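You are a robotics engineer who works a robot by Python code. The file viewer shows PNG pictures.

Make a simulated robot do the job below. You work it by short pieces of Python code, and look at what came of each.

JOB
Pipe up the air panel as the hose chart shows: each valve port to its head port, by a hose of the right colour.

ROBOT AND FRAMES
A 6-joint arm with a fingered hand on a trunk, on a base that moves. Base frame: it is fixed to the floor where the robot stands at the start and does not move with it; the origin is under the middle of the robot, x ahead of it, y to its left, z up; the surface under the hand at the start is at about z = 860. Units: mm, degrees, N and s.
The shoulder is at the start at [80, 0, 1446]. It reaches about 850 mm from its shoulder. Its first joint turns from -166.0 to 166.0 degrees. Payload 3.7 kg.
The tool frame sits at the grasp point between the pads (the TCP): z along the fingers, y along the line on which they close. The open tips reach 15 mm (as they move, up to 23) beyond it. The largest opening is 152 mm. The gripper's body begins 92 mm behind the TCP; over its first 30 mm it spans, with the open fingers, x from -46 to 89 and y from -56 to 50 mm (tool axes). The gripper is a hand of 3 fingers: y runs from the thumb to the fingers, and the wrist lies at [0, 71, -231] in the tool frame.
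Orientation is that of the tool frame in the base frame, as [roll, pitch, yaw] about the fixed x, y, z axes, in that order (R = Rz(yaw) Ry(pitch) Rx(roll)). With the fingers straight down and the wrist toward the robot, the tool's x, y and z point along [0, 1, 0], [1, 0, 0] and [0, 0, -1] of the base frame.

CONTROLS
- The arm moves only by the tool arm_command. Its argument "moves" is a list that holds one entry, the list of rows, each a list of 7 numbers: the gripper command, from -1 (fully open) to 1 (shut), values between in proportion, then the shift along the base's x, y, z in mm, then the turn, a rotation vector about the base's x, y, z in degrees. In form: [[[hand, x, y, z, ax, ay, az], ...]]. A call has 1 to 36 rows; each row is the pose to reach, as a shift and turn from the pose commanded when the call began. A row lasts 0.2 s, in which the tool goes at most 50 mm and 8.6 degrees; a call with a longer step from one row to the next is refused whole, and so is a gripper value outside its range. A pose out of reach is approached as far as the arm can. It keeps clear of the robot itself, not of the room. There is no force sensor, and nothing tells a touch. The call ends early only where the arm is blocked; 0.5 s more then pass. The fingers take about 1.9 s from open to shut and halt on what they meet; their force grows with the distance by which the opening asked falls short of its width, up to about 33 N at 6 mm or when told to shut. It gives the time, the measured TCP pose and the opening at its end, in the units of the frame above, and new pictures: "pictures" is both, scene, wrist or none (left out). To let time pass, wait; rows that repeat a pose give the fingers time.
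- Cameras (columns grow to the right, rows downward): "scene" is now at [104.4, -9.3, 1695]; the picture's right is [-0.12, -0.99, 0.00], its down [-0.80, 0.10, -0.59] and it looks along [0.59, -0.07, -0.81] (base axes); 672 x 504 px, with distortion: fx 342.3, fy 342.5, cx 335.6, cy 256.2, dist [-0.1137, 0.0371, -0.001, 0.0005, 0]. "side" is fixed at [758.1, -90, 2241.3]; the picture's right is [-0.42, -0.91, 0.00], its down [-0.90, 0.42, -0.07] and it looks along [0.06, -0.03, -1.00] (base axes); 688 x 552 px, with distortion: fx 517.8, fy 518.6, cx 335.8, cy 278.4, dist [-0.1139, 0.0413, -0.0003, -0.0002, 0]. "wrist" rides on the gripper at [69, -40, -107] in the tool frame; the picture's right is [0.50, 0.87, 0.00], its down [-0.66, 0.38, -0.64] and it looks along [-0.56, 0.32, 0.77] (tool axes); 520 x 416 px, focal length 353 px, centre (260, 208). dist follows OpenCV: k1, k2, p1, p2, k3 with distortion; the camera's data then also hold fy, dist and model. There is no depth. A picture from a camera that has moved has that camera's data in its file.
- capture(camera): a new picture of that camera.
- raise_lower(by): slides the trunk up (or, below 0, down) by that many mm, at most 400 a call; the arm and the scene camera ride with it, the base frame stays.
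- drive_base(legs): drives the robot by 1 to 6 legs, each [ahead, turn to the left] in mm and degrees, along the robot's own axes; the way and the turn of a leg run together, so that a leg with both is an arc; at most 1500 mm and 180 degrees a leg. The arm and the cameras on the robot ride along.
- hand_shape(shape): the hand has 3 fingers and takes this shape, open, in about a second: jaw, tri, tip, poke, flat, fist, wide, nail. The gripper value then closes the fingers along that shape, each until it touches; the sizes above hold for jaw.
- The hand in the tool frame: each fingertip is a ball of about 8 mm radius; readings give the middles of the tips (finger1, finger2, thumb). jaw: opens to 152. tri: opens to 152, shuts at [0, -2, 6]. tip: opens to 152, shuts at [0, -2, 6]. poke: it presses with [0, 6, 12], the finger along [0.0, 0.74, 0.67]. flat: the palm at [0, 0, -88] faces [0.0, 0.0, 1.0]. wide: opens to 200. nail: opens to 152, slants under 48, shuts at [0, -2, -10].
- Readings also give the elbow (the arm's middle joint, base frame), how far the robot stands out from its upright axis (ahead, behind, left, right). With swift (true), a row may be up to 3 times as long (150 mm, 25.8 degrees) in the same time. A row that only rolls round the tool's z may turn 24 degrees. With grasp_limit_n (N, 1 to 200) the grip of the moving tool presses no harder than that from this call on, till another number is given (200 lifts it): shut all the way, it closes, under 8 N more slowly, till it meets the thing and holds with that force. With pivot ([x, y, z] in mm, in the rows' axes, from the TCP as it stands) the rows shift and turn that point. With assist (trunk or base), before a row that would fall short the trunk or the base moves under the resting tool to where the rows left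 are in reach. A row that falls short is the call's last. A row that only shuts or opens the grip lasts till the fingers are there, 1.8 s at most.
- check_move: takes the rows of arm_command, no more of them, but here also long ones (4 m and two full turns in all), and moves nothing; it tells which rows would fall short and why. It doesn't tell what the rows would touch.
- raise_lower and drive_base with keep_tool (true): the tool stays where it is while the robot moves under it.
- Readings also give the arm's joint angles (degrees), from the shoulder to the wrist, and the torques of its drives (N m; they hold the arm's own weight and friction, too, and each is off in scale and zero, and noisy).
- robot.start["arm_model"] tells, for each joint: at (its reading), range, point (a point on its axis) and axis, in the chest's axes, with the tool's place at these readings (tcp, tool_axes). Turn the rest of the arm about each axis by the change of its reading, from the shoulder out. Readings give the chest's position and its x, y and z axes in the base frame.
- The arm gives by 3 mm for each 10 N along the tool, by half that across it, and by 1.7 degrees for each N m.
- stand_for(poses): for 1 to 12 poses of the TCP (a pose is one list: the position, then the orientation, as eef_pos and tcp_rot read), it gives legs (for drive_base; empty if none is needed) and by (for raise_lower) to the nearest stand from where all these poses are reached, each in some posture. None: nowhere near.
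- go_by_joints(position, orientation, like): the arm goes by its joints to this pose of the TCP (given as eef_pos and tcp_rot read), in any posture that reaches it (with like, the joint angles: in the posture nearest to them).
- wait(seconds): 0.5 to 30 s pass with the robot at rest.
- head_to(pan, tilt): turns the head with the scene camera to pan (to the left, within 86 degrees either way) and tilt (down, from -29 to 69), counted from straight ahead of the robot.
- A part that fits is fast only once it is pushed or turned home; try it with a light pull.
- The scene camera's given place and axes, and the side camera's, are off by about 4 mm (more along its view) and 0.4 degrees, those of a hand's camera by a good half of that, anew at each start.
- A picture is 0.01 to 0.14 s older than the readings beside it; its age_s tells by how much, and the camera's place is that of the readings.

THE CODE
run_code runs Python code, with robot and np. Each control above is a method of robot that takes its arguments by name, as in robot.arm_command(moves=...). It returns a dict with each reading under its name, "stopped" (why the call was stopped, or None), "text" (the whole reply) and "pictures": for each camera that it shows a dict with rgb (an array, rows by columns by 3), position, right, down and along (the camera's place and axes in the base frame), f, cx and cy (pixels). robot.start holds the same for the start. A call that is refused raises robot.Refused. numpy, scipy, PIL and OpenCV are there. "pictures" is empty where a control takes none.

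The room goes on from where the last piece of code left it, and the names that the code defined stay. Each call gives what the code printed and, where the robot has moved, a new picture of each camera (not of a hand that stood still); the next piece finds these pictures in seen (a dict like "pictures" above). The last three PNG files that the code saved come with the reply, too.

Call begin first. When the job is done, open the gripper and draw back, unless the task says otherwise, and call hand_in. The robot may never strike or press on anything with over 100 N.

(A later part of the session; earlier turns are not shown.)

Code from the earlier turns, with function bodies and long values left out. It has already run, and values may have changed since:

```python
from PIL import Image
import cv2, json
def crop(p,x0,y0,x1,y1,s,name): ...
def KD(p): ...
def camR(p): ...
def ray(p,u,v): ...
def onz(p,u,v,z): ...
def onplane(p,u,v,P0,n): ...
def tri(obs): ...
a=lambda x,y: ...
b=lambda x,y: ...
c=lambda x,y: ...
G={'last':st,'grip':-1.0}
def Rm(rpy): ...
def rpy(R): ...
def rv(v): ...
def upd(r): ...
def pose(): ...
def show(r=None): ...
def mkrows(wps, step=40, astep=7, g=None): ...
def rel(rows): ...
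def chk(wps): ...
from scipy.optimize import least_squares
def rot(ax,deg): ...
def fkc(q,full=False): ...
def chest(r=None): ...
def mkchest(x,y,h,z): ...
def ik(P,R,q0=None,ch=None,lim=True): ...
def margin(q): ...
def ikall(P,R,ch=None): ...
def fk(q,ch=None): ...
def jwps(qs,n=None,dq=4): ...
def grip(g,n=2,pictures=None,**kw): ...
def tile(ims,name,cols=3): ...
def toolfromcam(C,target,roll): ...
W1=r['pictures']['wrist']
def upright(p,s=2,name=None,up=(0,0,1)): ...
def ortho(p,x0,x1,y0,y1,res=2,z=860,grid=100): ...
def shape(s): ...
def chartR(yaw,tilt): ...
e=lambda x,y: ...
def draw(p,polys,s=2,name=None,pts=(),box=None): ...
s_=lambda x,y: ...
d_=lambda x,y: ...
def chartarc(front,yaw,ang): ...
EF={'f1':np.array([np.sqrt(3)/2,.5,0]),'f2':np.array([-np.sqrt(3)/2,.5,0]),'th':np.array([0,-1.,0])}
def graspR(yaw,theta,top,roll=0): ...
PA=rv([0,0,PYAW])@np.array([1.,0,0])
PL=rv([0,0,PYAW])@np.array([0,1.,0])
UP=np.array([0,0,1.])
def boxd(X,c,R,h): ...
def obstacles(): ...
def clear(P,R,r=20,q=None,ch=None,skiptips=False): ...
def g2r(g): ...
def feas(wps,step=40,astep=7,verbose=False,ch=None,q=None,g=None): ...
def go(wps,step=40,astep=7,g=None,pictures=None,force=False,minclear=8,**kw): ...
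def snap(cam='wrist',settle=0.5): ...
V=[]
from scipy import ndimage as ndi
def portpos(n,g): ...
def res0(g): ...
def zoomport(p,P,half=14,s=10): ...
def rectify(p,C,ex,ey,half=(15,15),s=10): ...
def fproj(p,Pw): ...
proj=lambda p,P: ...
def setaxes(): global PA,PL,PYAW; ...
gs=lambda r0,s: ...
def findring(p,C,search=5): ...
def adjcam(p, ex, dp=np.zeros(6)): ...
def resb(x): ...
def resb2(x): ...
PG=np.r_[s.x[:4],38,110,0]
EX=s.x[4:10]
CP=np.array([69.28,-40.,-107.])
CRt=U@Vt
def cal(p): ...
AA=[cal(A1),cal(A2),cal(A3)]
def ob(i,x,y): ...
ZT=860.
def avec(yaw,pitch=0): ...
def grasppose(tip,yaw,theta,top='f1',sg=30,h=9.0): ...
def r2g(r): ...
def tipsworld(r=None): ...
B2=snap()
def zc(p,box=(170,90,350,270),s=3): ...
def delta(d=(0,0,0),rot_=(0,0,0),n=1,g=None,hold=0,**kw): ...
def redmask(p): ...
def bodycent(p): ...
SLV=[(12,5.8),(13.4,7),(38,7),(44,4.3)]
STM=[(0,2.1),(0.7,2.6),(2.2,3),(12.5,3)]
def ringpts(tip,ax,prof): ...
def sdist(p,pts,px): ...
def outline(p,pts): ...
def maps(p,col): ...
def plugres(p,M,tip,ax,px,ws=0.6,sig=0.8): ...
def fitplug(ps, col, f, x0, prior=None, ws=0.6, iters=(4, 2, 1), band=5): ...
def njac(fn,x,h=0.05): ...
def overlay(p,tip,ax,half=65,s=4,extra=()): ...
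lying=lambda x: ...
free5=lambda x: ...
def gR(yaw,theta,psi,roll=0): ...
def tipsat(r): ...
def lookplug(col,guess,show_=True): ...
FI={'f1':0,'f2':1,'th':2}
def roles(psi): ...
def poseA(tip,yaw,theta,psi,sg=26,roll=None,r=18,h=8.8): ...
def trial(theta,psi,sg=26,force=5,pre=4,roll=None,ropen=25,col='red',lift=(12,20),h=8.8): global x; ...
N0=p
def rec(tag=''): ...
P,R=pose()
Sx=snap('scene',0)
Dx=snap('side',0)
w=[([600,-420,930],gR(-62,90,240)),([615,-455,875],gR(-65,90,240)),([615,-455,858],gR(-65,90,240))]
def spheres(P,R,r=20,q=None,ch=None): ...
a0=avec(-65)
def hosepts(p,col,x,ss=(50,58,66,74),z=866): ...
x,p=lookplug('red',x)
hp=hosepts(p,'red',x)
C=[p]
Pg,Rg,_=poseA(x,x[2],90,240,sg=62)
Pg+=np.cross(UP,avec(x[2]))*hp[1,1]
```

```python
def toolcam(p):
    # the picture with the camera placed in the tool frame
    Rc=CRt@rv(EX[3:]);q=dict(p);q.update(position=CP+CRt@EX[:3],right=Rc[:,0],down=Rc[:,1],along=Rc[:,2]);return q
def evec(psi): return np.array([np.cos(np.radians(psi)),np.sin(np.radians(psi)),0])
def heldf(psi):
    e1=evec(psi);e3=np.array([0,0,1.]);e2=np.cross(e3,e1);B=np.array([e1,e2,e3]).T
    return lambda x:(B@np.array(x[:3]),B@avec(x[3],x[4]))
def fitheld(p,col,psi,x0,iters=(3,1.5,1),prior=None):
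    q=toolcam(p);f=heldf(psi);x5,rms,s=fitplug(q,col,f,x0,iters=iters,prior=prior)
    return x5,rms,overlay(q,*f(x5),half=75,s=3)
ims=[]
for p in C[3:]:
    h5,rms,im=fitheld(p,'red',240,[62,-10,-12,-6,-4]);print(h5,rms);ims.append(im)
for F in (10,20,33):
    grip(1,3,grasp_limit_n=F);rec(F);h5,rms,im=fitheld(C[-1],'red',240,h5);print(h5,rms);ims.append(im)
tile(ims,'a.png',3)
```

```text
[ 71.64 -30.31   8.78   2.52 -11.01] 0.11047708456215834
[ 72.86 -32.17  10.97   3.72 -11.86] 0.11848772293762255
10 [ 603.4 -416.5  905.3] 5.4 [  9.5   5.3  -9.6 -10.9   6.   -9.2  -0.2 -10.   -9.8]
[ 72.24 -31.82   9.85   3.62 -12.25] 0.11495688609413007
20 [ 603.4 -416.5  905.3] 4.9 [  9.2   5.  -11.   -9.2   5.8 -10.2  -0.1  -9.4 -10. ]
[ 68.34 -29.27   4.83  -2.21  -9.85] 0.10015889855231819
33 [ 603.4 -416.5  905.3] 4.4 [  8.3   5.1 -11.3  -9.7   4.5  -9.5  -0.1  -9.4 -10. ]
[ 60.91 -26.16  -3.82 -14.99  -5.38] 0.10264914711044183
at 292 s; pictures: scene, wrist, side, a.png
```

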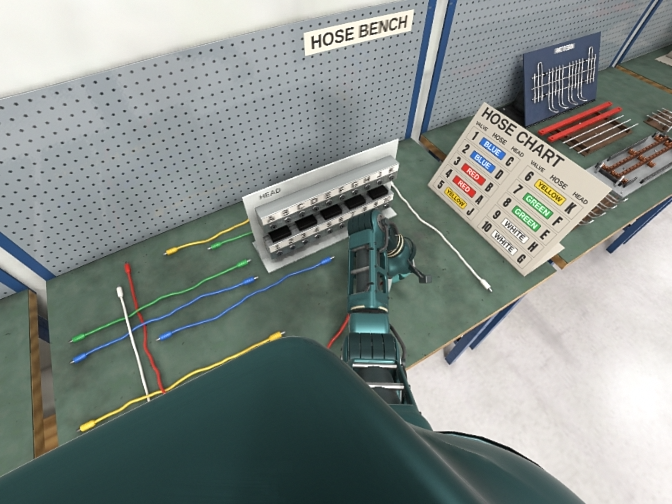

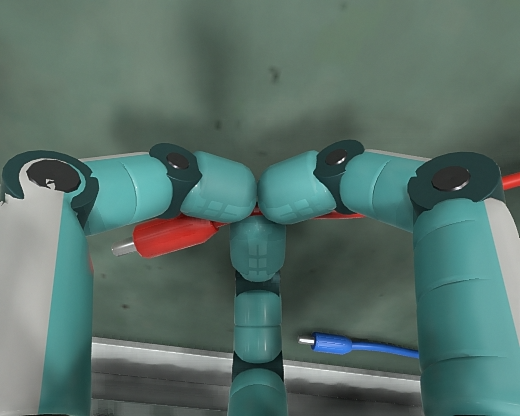

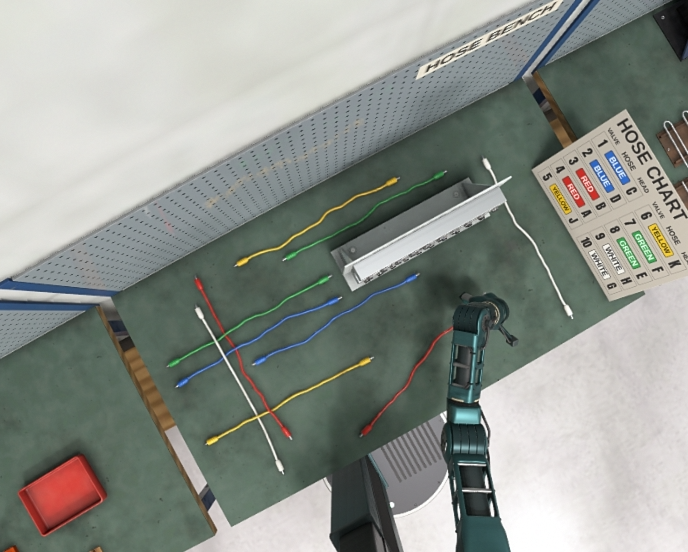

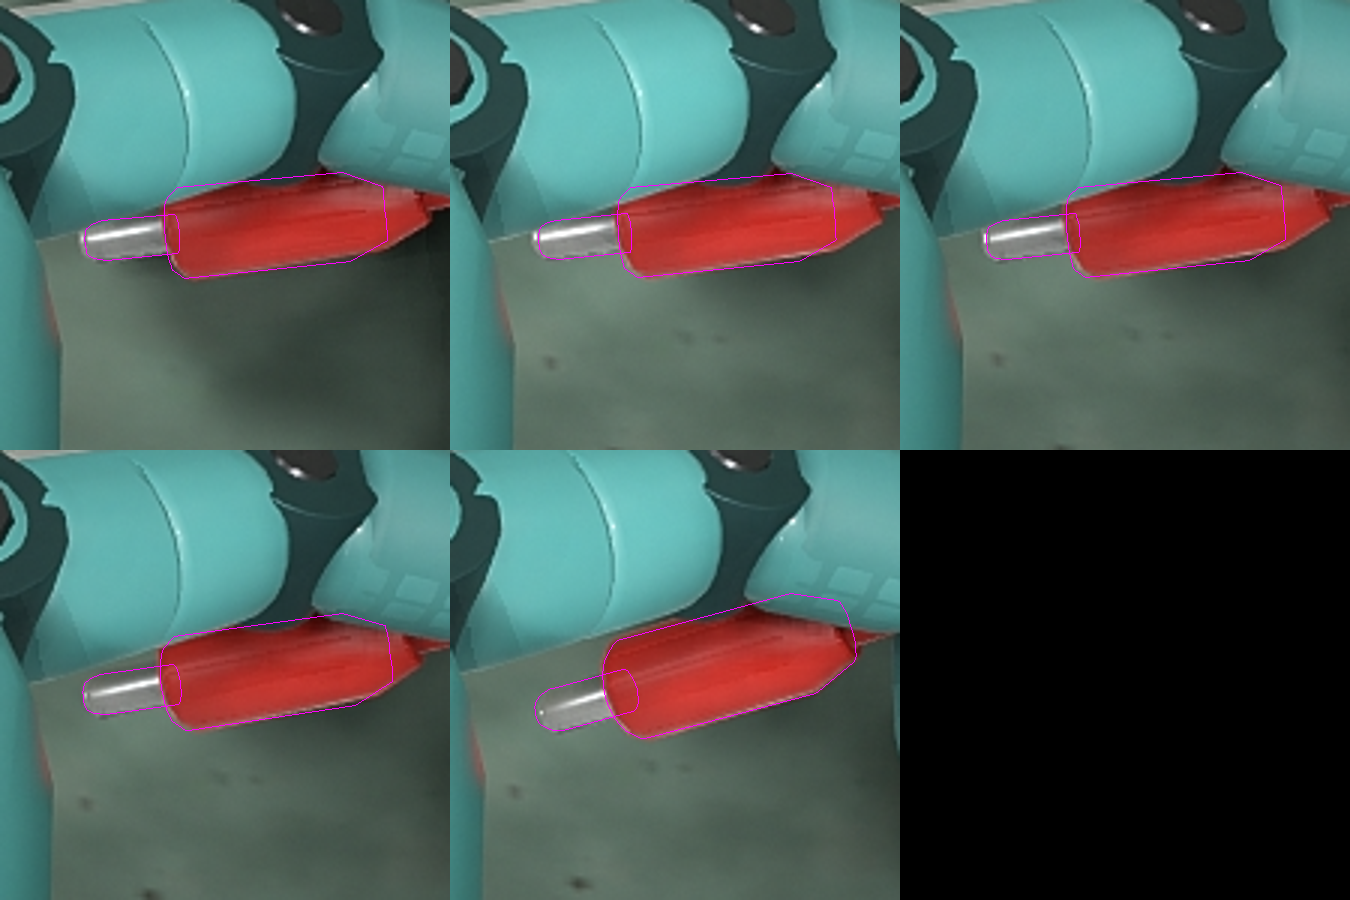

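```python
def maps(p,col):
    im=cv2.GaussianBlur(p['rgb'].astype(np.float32),(0,0),0.6);R_,G_,B_=im[...,0],im[...,1],im[...,2];S_=R_+G_+B_+25
    sm=lambda x,a_,b_:np.clip((x-a_)/(b_-a_),0,1)
    rg=(R_+3)/(G_+3);bg=(B_+3)/(G_+3)
    fing=(rg<0.72)&(bg>0.93)&(bg<1.22)
    fing=cv2.morphologyEx(fing.astype(np.uint8),cv2.MORPH_OPEN,np.ones((4,4),np.uint8))
    fing=cv2.dilate(cv2.morphologyEx(fing,cv2.MORPH_CLOSE,np.ones((5,5),np.uint8)),np.ones((5,5),np.uint8))>0
    if col=='red': L=sm((R_-G_)/S_,-0.02,0.30)
    elif col=='yellow': L=sm(((R_+G_)/2-B_)/S_,0.04,0.28)
    elif col=='blue': L=sm((B_-(R_+G_)/2)/S_,0.0,0.24)
    elif col=='green': L=sm((G_-(R_+B_)/2)/S_,0.08,0.24)
    else: L=sm(rg,0.84,0.98)
    Ls=sm(rg,0.84,0.96)*sm(bg,0.86,0.93)
    return L,Ls,fing
HOS=[(43,3),(52,3)]
def sgm(d,sig): return 1/(1+np.exp(np.clip(d/sig*1.7,-30,30)))
def fitplug(ps,col,f,x0,prior=None,ws=0.6,iters=(4,2,1,1),band=5):
    if isinstance(ps,dict): ps=[ps]
    Ms=[maps(p,col) for p in ps];x=np.array(x0,float)
    for sc in iters:
        data=[]
        for p,M in zip(ps,Ms):
            tip,ax=f(x);pts=np.vstack([ringpts(tip,ax,SLV),ringpts(tip,ax,STM)]);uv=fproj(p,pts);bd=band*sc*0.7+2
            lo=np.maximum(uv.min(0)-bd-2,0).astype(int);hi=np.minimum(uv.max(0)+bd+2,[p['rgb'].shape[1]-1,p['rgb'].shape[0]-1]).astype(int)
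            px=np.mgrid[lo[0]:hi[0]+1,lo[1]:hi[1]+1].reshape(2,-1).T.astype(float)
            d=np.minimum(sdist(p,ringpts(tip,ax,SLV),px),sdist(p,ringpts(tip,ax,STM),px))
            px=px[(d<bd)&~M[2][px[:,1].astype(int),px[:,0].astype(int)]]
            if sc>1: px=px[::2]
            ix=(px[:,1].astype(int),px[:,0].astype(int));data.append((px,M[0][ix],M[1][ix]))
        def res(x):
            tip,ax=f(x);out=[];sig=0.8*sc
            for p,(px,L,Ls) in zip(ps,data):
                d1=sdist(p,ringpts(tip,ax,SLV),px);d2=sdist(p,ringpts(tip,ax,STM),px);d3=sdist(p,ringpts(tip,ax,[(43,3),(60,3)]),px)
                if col=='white': out.append(sgm(np.minimum(np.minimum(d1,d2),d3),sig)-L)
                else:
                    out.append(sgm(np.minimum(d1,d3),sig)-L)
                    if ws: out.append(ws*(sgm(d2,sig)-Ls)*(1-L)*np.clip(d1/2,0,1))
            if prior is not None: out.append(prior(x))
            return np.concatenate(out)
        s=least_squares(res,x,jac=lambda x:njac(res,x),max_nfev=15,xtol=1e-5);x=s.x
    return x,float(np.sqrt(np.mean(s.fun**2))),s
ims=[]
grip(1,3,grasp_limit_n=15);rec(15)
for p in C[4:]:
    h5,rms,im=fitheld(p,'red',240,[61,-14,-10,-10,-2],iters=(2,1,1));print(h5,rms,'rear',h5[:3]-44*avec(h5[3],h5[4]));ims.append(im)
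ims.append(np.array(Image.fromarray((maps(p,'red')[2]*255).astype(np.uint8)).convert('RGB'))[:450,:450])
tile(ims,'a.png',3)
```

```text
15 [ 603.4 -416.5  905.3] 3.4 [  9.2   4.7  -9.5 -10.2   5.7  -9.4  -0.1  -9.4 -10. ]
[ 61.58 -13.87  -7.88  -6.06  -6.32] 0.0431230294926809 rear [18.09 -9.25 -3.04]
[ 61.44 -14.71  -7.79  -6.99  -6.1 ] 0.04174077712076032 rear [18.02 -9.38 -3.11]
[ 60.83 -17.95  -6.88 -10.96  -4.85] 0.04212188316257359 rear [17.79 -9.61 -3.16]
[ 58.65 -23.42  -6.76 -18.9   -3.04] 0.04466401366439612 rear [17.08 -9.18 -4.43]
[ 59.44 -21.73  -8.04 -15.87  -6.15] 0.044908319815428456 rear [17.37 -9.77 -3.32]
at 294 s; pictures: scene, wrist, side, a.png
```

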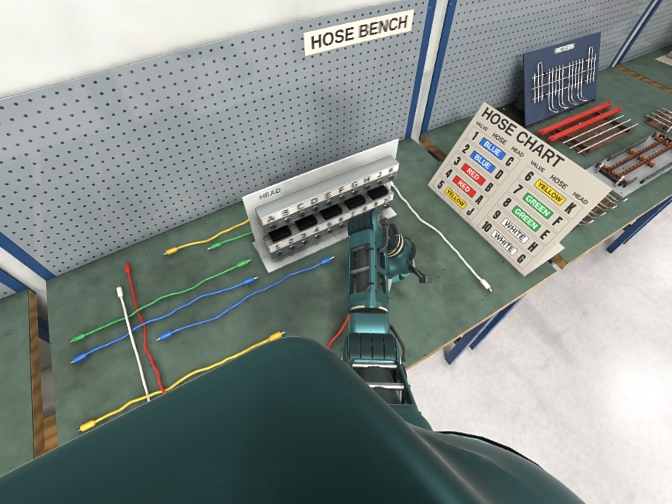

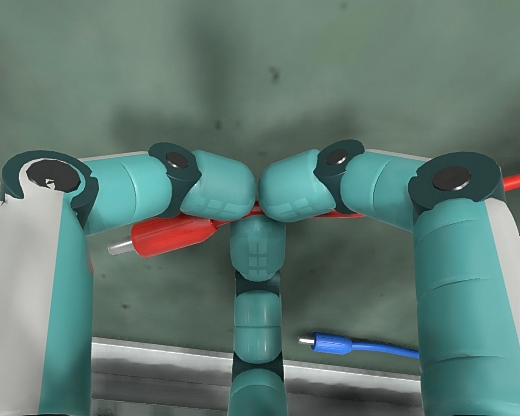

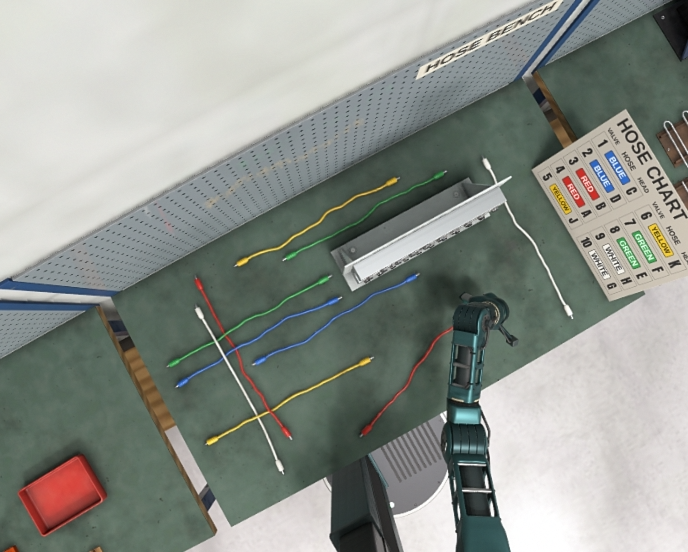

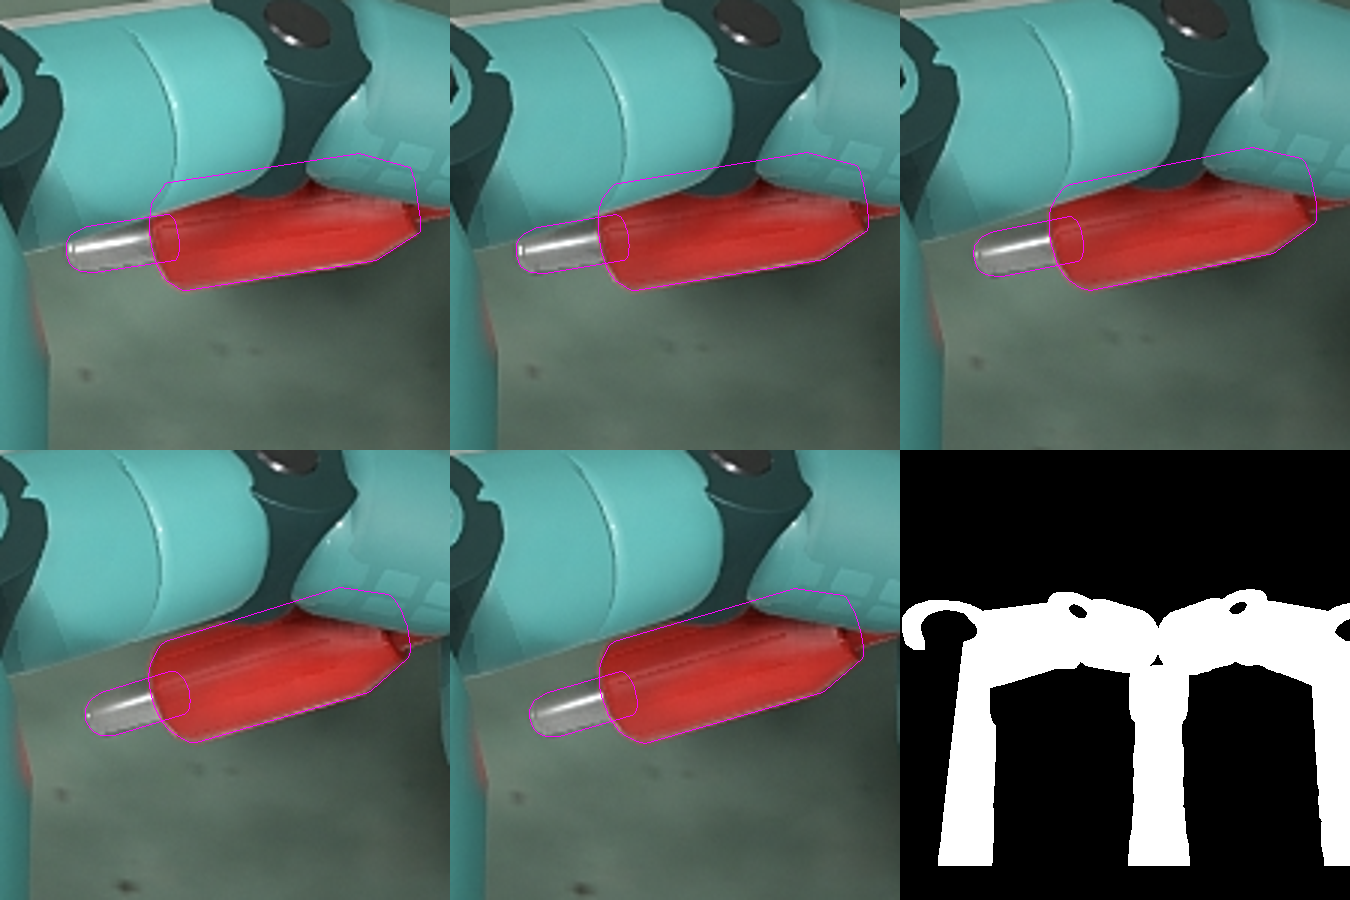

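```python
def setprof(v):
    global SLV,STM
    r,sf,st_,sr,rr_=v
    SLV=[(sf,r-1.0),(sf+1.0,r),(st_,r),(sr,rr_)]
def fprof(x):
    setprof(x[4:]);return np.array([x[0],x[1],867-26*np.sin(np.radians(-x[3]))]),avec(x[2],x[3])
ims=[]
for A,x0 in [(AA[0],[478.5,-437,-87]),(AA[1],[478.5,-437,-87]),(AA[2],[478.5,-437,-87]),(N0,[530,-420.5,-73.7]),(cal(C[1]),[625.4,-475.5,-72.6]),(cal(B2),[479,-437.7,-86])]:
    xx_,rms,s=fitplug(A,'red',fprof,np.r_[x0,-1,7,12,38,44,4.3],iters=(2,1,1),prior=lambda x:np.array([x[3]*0.1]));print(xx_,round(rms,3))
    ims.append(overlay(A,*fprof(xx_),half=62,s=4))
tile(ims,'a.png',3)
```

```text
[ 478.65 -436.39  -87.35   -0.92    7.07   12.11   36.92   48.3     1.71] 0.063
[ 477.12 -438.49  -88.29   -2.96    7.14   12.62   38.22   46.95    2.51] 0.066
[ 478.31 -436.87  -86.45   -1.44    7.23   12.2    36.35   42.46    4.58] 0.034
[ 529.75 -420.02  -73.9     0.16    7.08   11.69   36.36   43.48    3.64] 0.054
[ 625.09 -474.28  -71.62   -0.51    6.77   12.19   37.21   43.08    4.37] 0.05
[ 478.71 -437.64  -86.72   -1.44    7.05   12.06   38.06   47.89    1.41] 0.11
at 294 s; pictures: a.png
```

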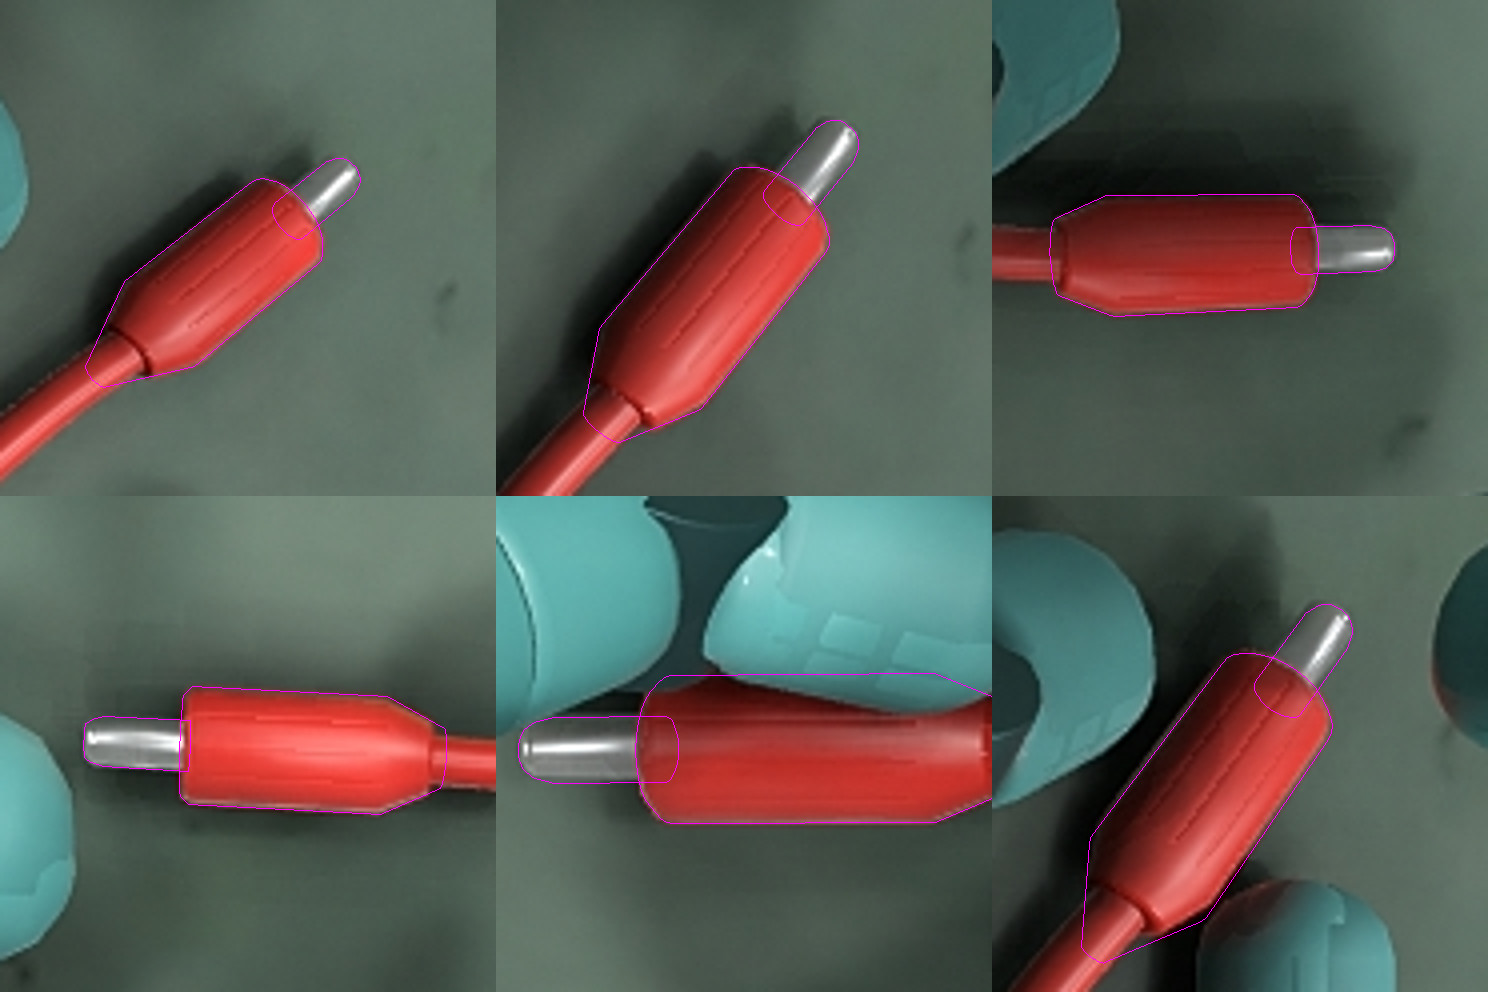

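```python
SLV=[(12,6),(13,7),(36.2,7),(42,4.5)];STM=[(0,2.1),(0.6,2.5),(2.5,3),(12.5,3)]
for p in C[4:]:
    h5,rms,im=fitheld(p,'red',240,[61,-14,-10,-10,-2],iters=(2,1,1));print(h5,round(rms,3),'rear',h5[:3]-42*avec(h5[3],h5[4]))
def alignR(ax_t,axw=None,roll=0,down=None):
    axw=PA if axw is None else axw
    z=np.array([0,0,1.]);zt=z-ax_t*(z@ax_t);zt/=np.linalg.norm(zt)
    d=-UP-axw*(-UP@axw);d/=np.linalg.norm(d);d=rv(axw*roll)@d
    return np.array([axw,d,np.cross(axw,d)]).T@np.array([ax_t,zt,np.cross(ax_t,zt)])
def plugpose(tip_t,ax_t,tipw,axw=None,roll=0):
    R=alignR(ax_t,axw,roll);return np.array(tipw)-R@tip_t,R
tip_t,ax_t=heldf(240)(h5)
PO=portpos('1',PG)*0;PO=np.array([PG[0],PG[1],ZT])+PA*9
for roll in (0,-20,20,-40,40):
    P,R=plugpose(tip_t,ax_t,portpos('3',PG)+PA*12,roll=roll);q,e_=ik(P,R);print(roll,P,q,round(e_,1),clear(P,R,10,q))
# collar length from the survey views
print(tri([(cal(V[0]),228,78),(cal(V[6]),364,114)]),PG)
tile([rectify(cal(V[6]),portpos('A',PG),PA,UP,(30,40),6),rectify(cal(W1),portpos('A',PG),PA,UP,(30,40),6),rectify(cal(W1),portpos('A',PG)+PL*24,PA,UP,(60,40),6),rectify(cal(W1),portpos('1',PG)+PL*24,PA,UP,(60,60),4)],'a.png',4)
```

```text
[ 58.8   -9.38 -12.15  -7.78  -4.45] 0.045 rear [17.31 -3.7  -8.89]
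[ 58.68 -10.18 -12.04  -8.59  -4.32] 0.043 rear [17.27 -3.92 -8.88]
[ 58.13 -13.33 -11.15 -12.18  -3.45] 0.046 rear [17.15 -4.48 -8.62]
[ 56.4  -19.27 -10.56 -19.28  -2.84] 0.044 rear [16.8  -5.42 -8.48]
[ 56.9  -17.41 -11.93 -17.18  -4.86] 0.046 rear [16.92 -5.04 -8.38]
0 [ 747.03 -274.85  914.79] [ -74.91   44.61    0.     46.62  -24.01  -62.51 -143.22] 0.0 (-0.5, 'headblk', 'palm')
-20 [ 747.18 -277.2   915.14] [ -82.97   41.74    0.     45.42  -49.65  -61.24 -130.5 ] 0.0 (-0.4, 'headblk', 'palm')
20 [ 746.88 -272.52  915.27] [ -66.8    55.69    0.     24.23   -0.8   -55.89 -152.76] 0.0 (-0.6, 'headblk', 'palm')
-40 [ 747.31 -279.28  916.28] [ -89.57   49.19    0.     17.3   -81.17  -61.99 -102.97] 1.9 (-0.3, 'headblk', 'palm')
40 [ 746.75 -270.49  916.51] [ -59.9    64.37    0.      2.44   20.57  -52.38 -165.47] 33.7 (-0.6, 'headblk', 'palm')
(array([ 801.09, -172.42, 1011.65]), array([0., 0.])) [ 801.26 -366.78  921.64    3.63   38.    110.      0.  ]
at 294 s; pictures: none, as the robot has not moved
```

```python
PO=np.array([PG[0],PG[1],ZT])+PA*12
def gRt(yaw,psi,theta=90): return gR(yaw,theta,psi)
w=[([600,-350,900],gR(-45,90,240)),([600,-290,880],gR(-20,90,240)),([605,-290,858],gR(-20,90,240))]
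print(feas(w));go(w,step=15,astep=4,minclear=-3)
grip(r2g(24),3);delta([0,0,30],n=3);grip(r2g(31),2)
p=cal(snap());Image.fromarray(p['rgb']).resize((1040,832),Image.BICUBIC).save('a.png')
```

```text
{'margin': 24.8, 'err': 0.0, 'maxjump': 5.8, 'q': array([ -68.69,   13.7 ,    0.  ,   87.28,  -22.03,  -67.3 , -145.04]), 'clear': (1.0, 'table', 'f1tip')}
at 302 s; pictures: scene, wrist, side, a.png
```

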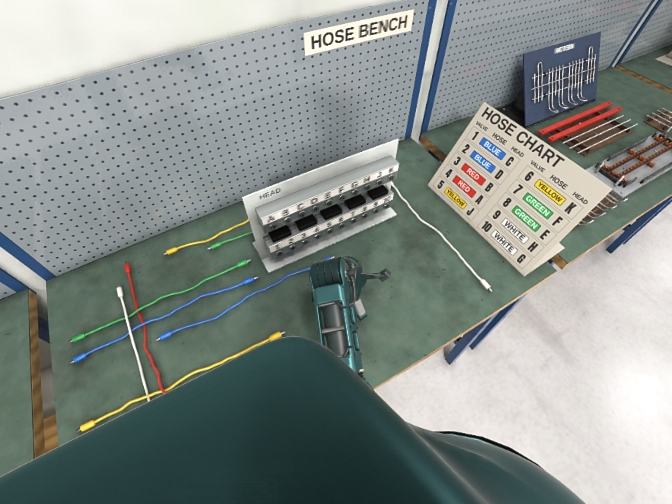

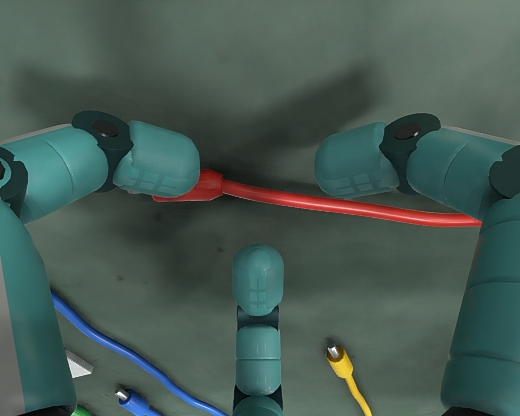

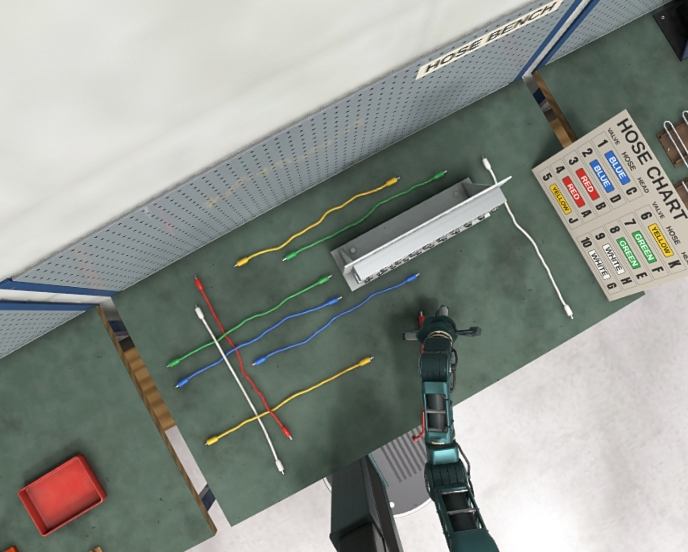

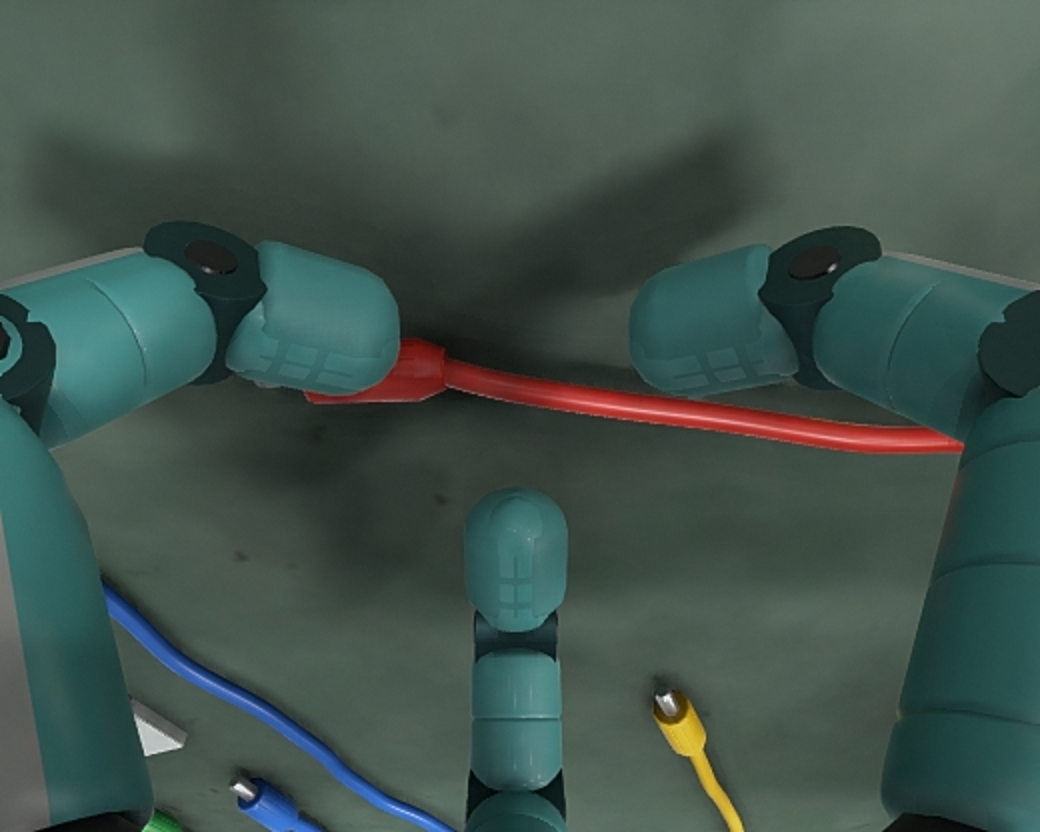

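```python
T=onz(p,222,184,867);print(T)
x=np.r_[(T+avec(-22)*42)[:2],-22]
def hoseline(p,col,x,ss=np.arange(48,92,4.),z=865.5):
    L,_,fing=maps(p,col);a_=avec(x[2]);l_=np.cross(UP,a_);out=[];t0=0;sl=0
    for s in ss:
        ts=t0+sl+np.arange(-8,8,.2);X=np.array([x[0],x[1],z])-a_*s+np.outer(ts,l_);uv=proj(p,X)
        v=ndi.map_coordinates(L,[uv[:,1],uv[:,0]],order=1)
        vv=np.convolve(v,np.ones(30)/30,'same')
        if vv.max()<0.7: t0+=sl;continue
        k=np.nonzero(vv>vv.max()-0.04)[0];t=ts[int(round(k.mean()))]
        if out: sl=np.clip(t-t0,-3,3)*0.5+sl*0.5
        t0=t;out.append((np.array([x[0],x[1],z])-a_*s+t*l_))
    return np.array(out)
def hosegrasp(x,hl,sg=62):
    # point on the hose sg from the tip, and the hose's heading there
    rear=np.array([x[0],x[1],hl[0,2]])-avec(x[2])*42
    d=np.linalg.norm(hl-rear,axis=1)+42;w=np.abs(d-sg)<=13
    A=np.c_[np.ones(w.sum()),d[w]-sg];c_=np.linalg.lstsq(A,hl[w],rcond=None)[0]
    return c_[0],np.degrees(np.arctan2(-c_[1,1],-c_[1,0]))
def nailpose(pt,yaw,psi,lean=0,r=13,off=4.0):
    fr,re_,lo,sn=roles(psi);a_=avec(yaw);l_=np.cross(UP,a_)
    T0_=np.array([EF[k]*r+[0,0,-10] for k in ('f1','f2','th')])
    rs=np.linspace(-15,15,61);roll=rs[np.argmin([abs(((T0_[FI[lo]]-T0_[FI[re_]])@gR(yaw,90-lean,psi,x_).T)[2]) for x_ in rs])]
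    R=gR(yaw,90-lean,psi,roll);T=T0_@R.T
    c_=R@(EF[lo]*off+[0,0,-10])
    return np.array([pt[0]-c_[0],pt[1]-c_[1],ZT+7.3-T[:,2].min()]),R
Pg,Rg=nailpose(T-avec(-28)*20,-28,180,8)
w=[(Pg+[0,0,25],Rg)];print(feas(w));go(w,g=r2g(30))
x,p=lookplug('red',x);hl=hoseline(p,'red',x);pt,yw=hosegrasp(x,hl,63);print(pt,yw)
Image.fromarray(draw(p,[hl,outline_:=np.array([lying(x)[0],lying(x)[0]-42*lying(x)[1]])],2,pts=[pt])).save('a.png')
```

```text
[ 623.63 -285.69  867.  ]
{'margin': 11.1, 'err': 0.0, 'maxjump': 7.7, 'q': array([ -73.82,   20.86,    0.  ,   82.57,  -37.32, -103.93,  -80.24]), 'clear': (23.8, 'table', 'f1tip')}
plug [ 659.61 -298.42  -19.49] 0.094
[ 602.49 -272.87  865.5 ] -29.298442185873625
at 305 s; pictures: scene, wrist, side, a.png
```

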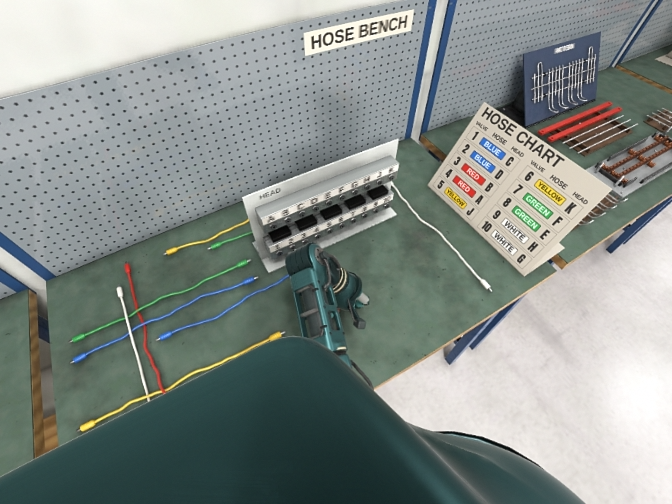

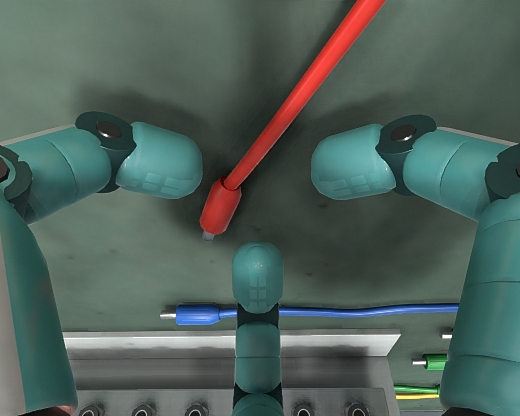

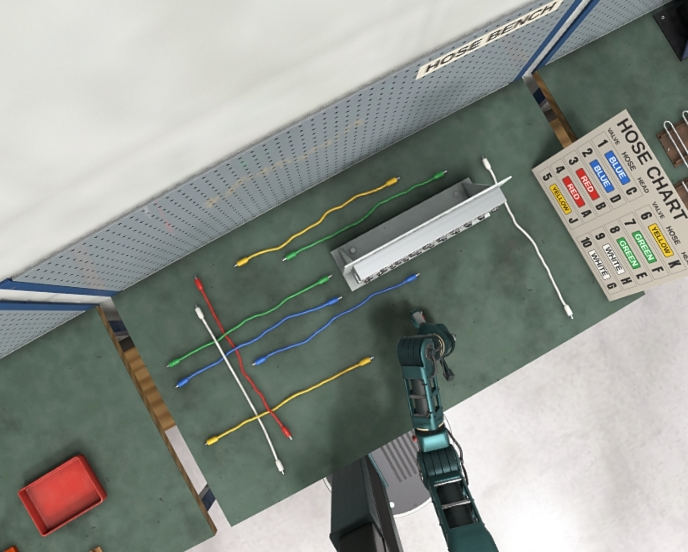

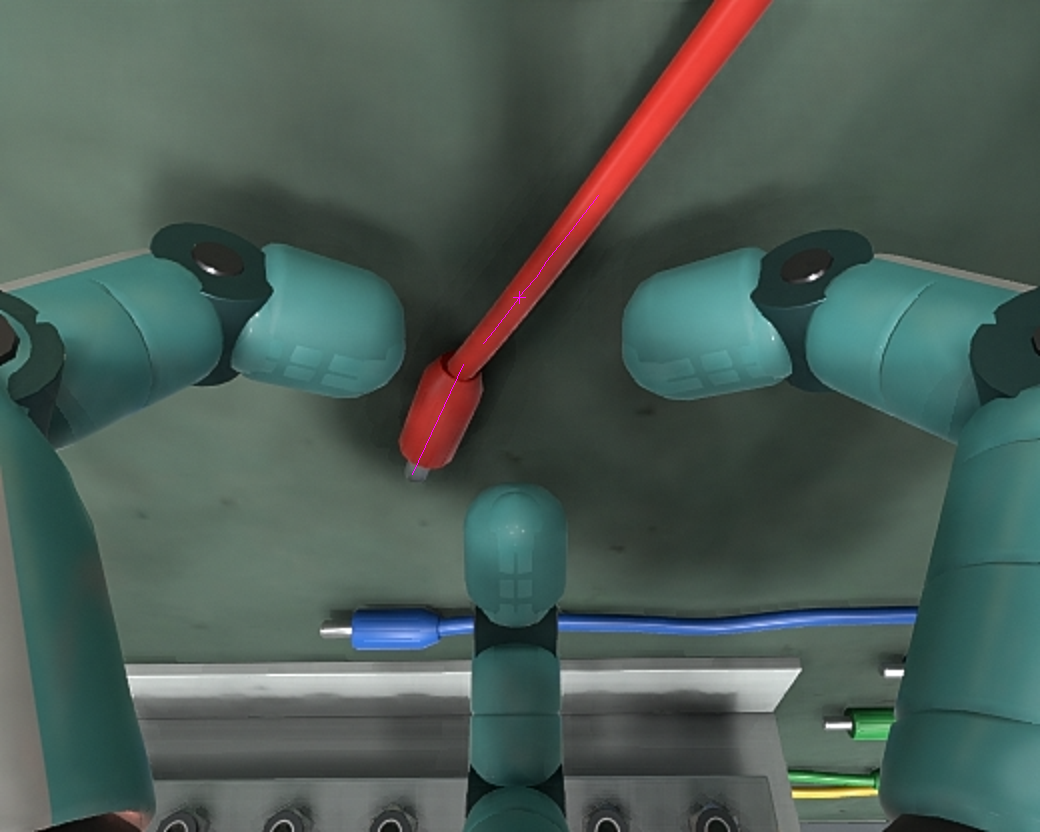

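```python
C=[]
Pg,Rg=nailpose(pt,yw+3,180,8)
go([(Pg+[0,0,12],Rg)],g=r2g(24),minclear=0);grip(r2g(24),2)
go([(Pg+[0,0,-3.5],Rg)],step=6,minclear=-12);rec();print(tipsworld())
grip(1,3,grasp_limit_n=5);rec();print(tipsworld())
delta([0,0,12],n=3);rec();grip(1,3,grasp_limit_n=12);delta([0,0,30],n=4);rec()
h5,rms,im=fitheld(C[-1],'red',180,[59,8,-6,5,3],iters=(4,2,1,1));print(h5,round(rms,3),'rear',h5[:3]-42*avec(h5[3],h5[4]))
tile([c_['rgb'] for c_ in C]+[im],'a.png',3)
```

```text
[ 605.2 -271.1  859.7] 33.0 [ 20.7  11.8 -10.7 -21.3  11.2  -9.6   0.1 -24.  -10.9]
[[ 590.54 -251.26  868.28]
 [ 627.48 -270.74  872.92]
 [ 592.73 -292.5   868.71]]
 [ 605.6 -269.5  858.6] 6.8 [  9.7   6.4 -11.3  -7.5   5.3  -7.8  -0.4 -13.2 -10.3]
[[ 598.13 -259.43  868.87]
 [ 613.35 -268.17  867.73]
 [ 598.46 -281.48  867.87]]
 [ 606.9 -270.9  865.8] 6.6 [  8.9   4.8 -10.6  -8.1   5.   -9.6   0.7 -13.9 -10.5]
 [ 605.  -270.5  896.5] 6.5 [  9.1   5.1 -10.7  -8.    3.5  -8.7   0.7 -13.9 -10.5]
[52.07  7.37 23.55 11.92 29.16] 0.1 rear [16.18 -0.2   3.09]
at 314 s; pictures: scene, wrist, side, a.png
```

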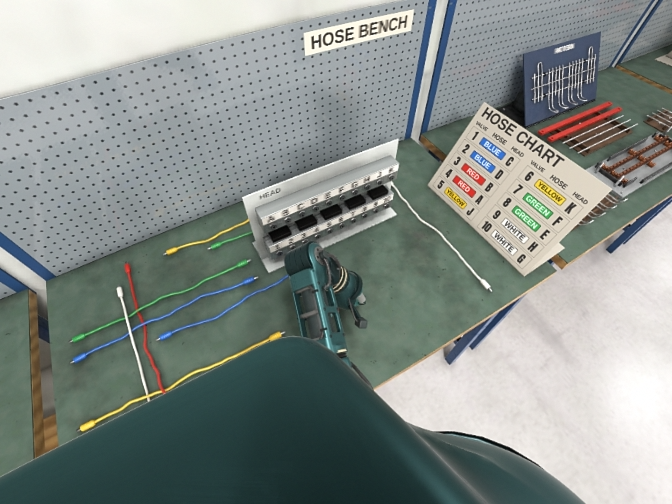

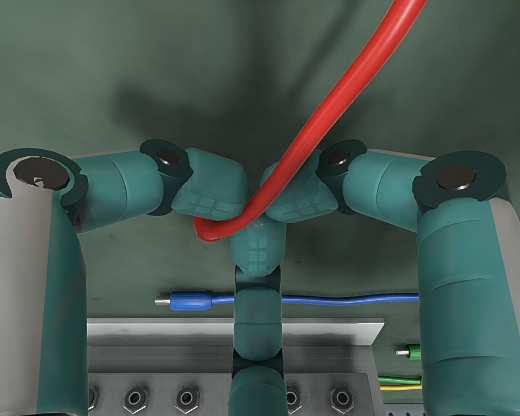

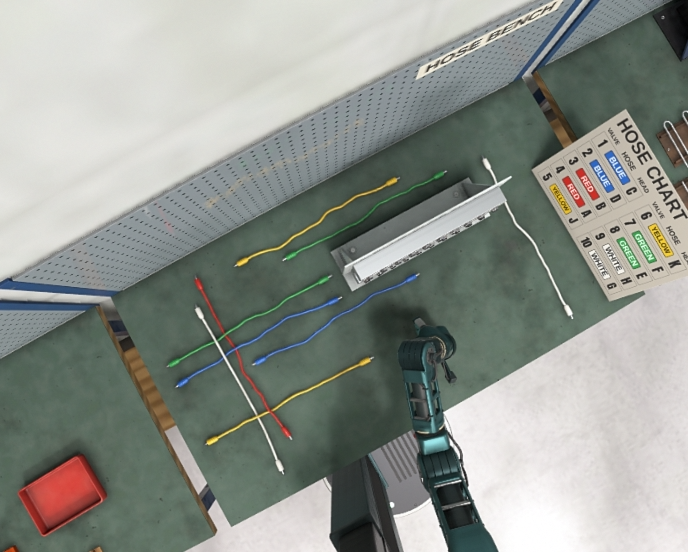

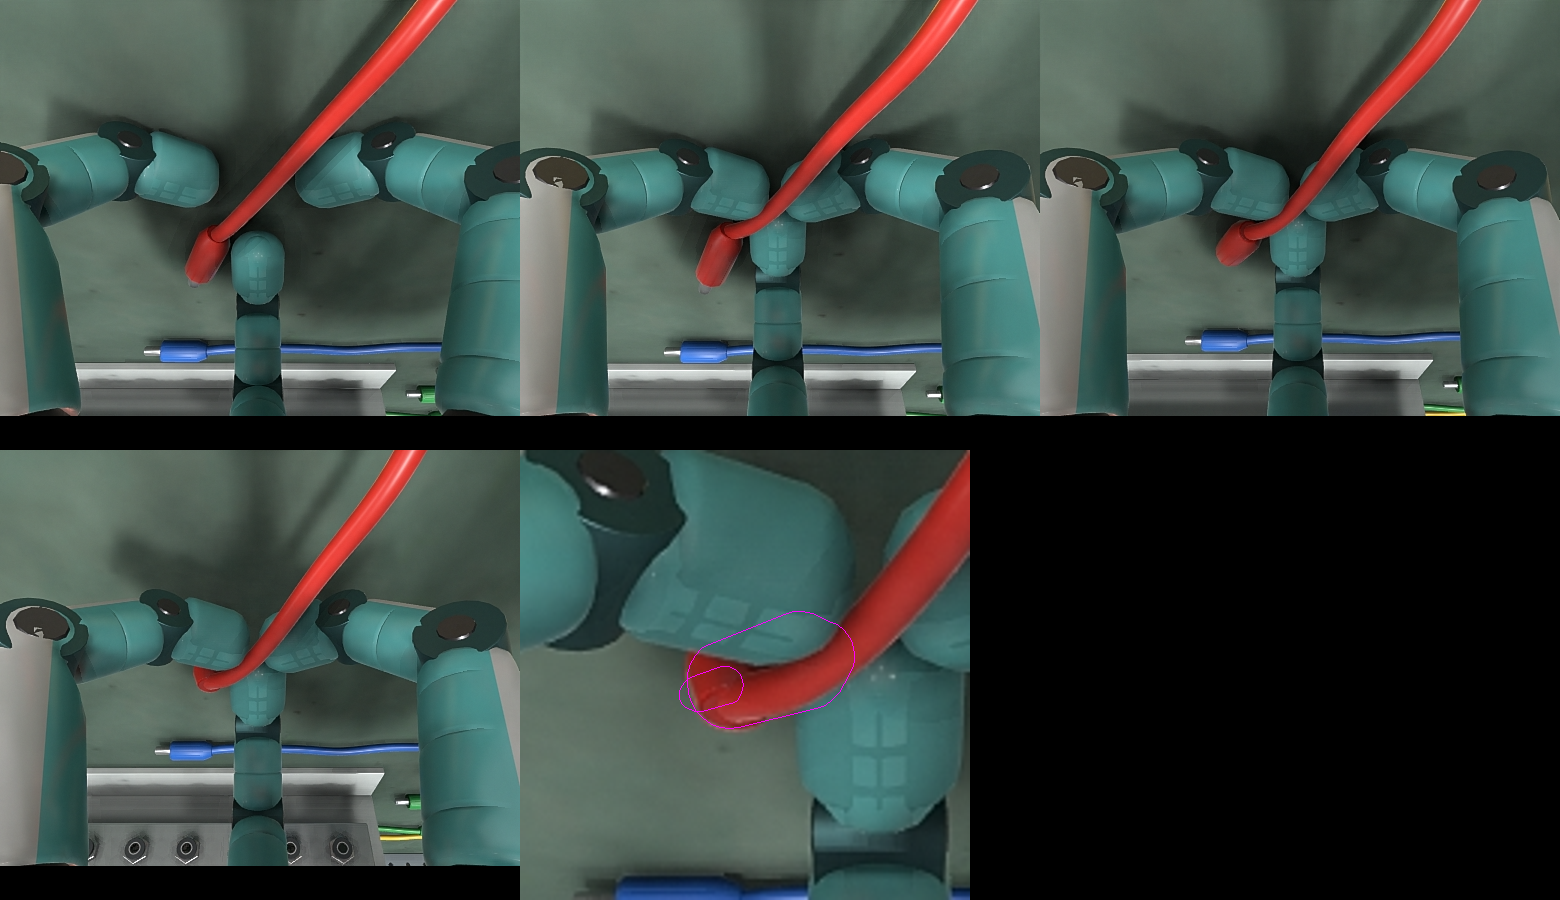

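```python
C=[]
P,R=pose()
rec()
go([([660,-290,950],gR(-20,65,180))],step=15,astep=4);rec()
go([([690,-290,970],gR(-20,40,180))],step=15,astep=4);rec()
Sx=snap('scene',0)
tile([zc(c_,(130,150,310,330)) for c_ in C],'a.png',3);crop(Sx,250,200,450,350,5,'b.png')
```

```text
[ 605.1 -270.5  896.5] 6.5 [  9.1   5.1 -10.7  -8.    3.5  -8.7   0.7 -13.9 -10.5]
 [ 660.7 -288.8  950.2] 6.5 [  9.1   5.1 -10.7  -8.    3.5  -8.7   0.7 -13.9 -10.5]
 [ 689.6 -291.3  969.6] 6.6 [  9.1   5.1 -10.7  -8.    3.5  -8.7   0.7 -13.9 -10.5]
at 319 s; pictures: scene, wrist, side, a.png, b.png
```

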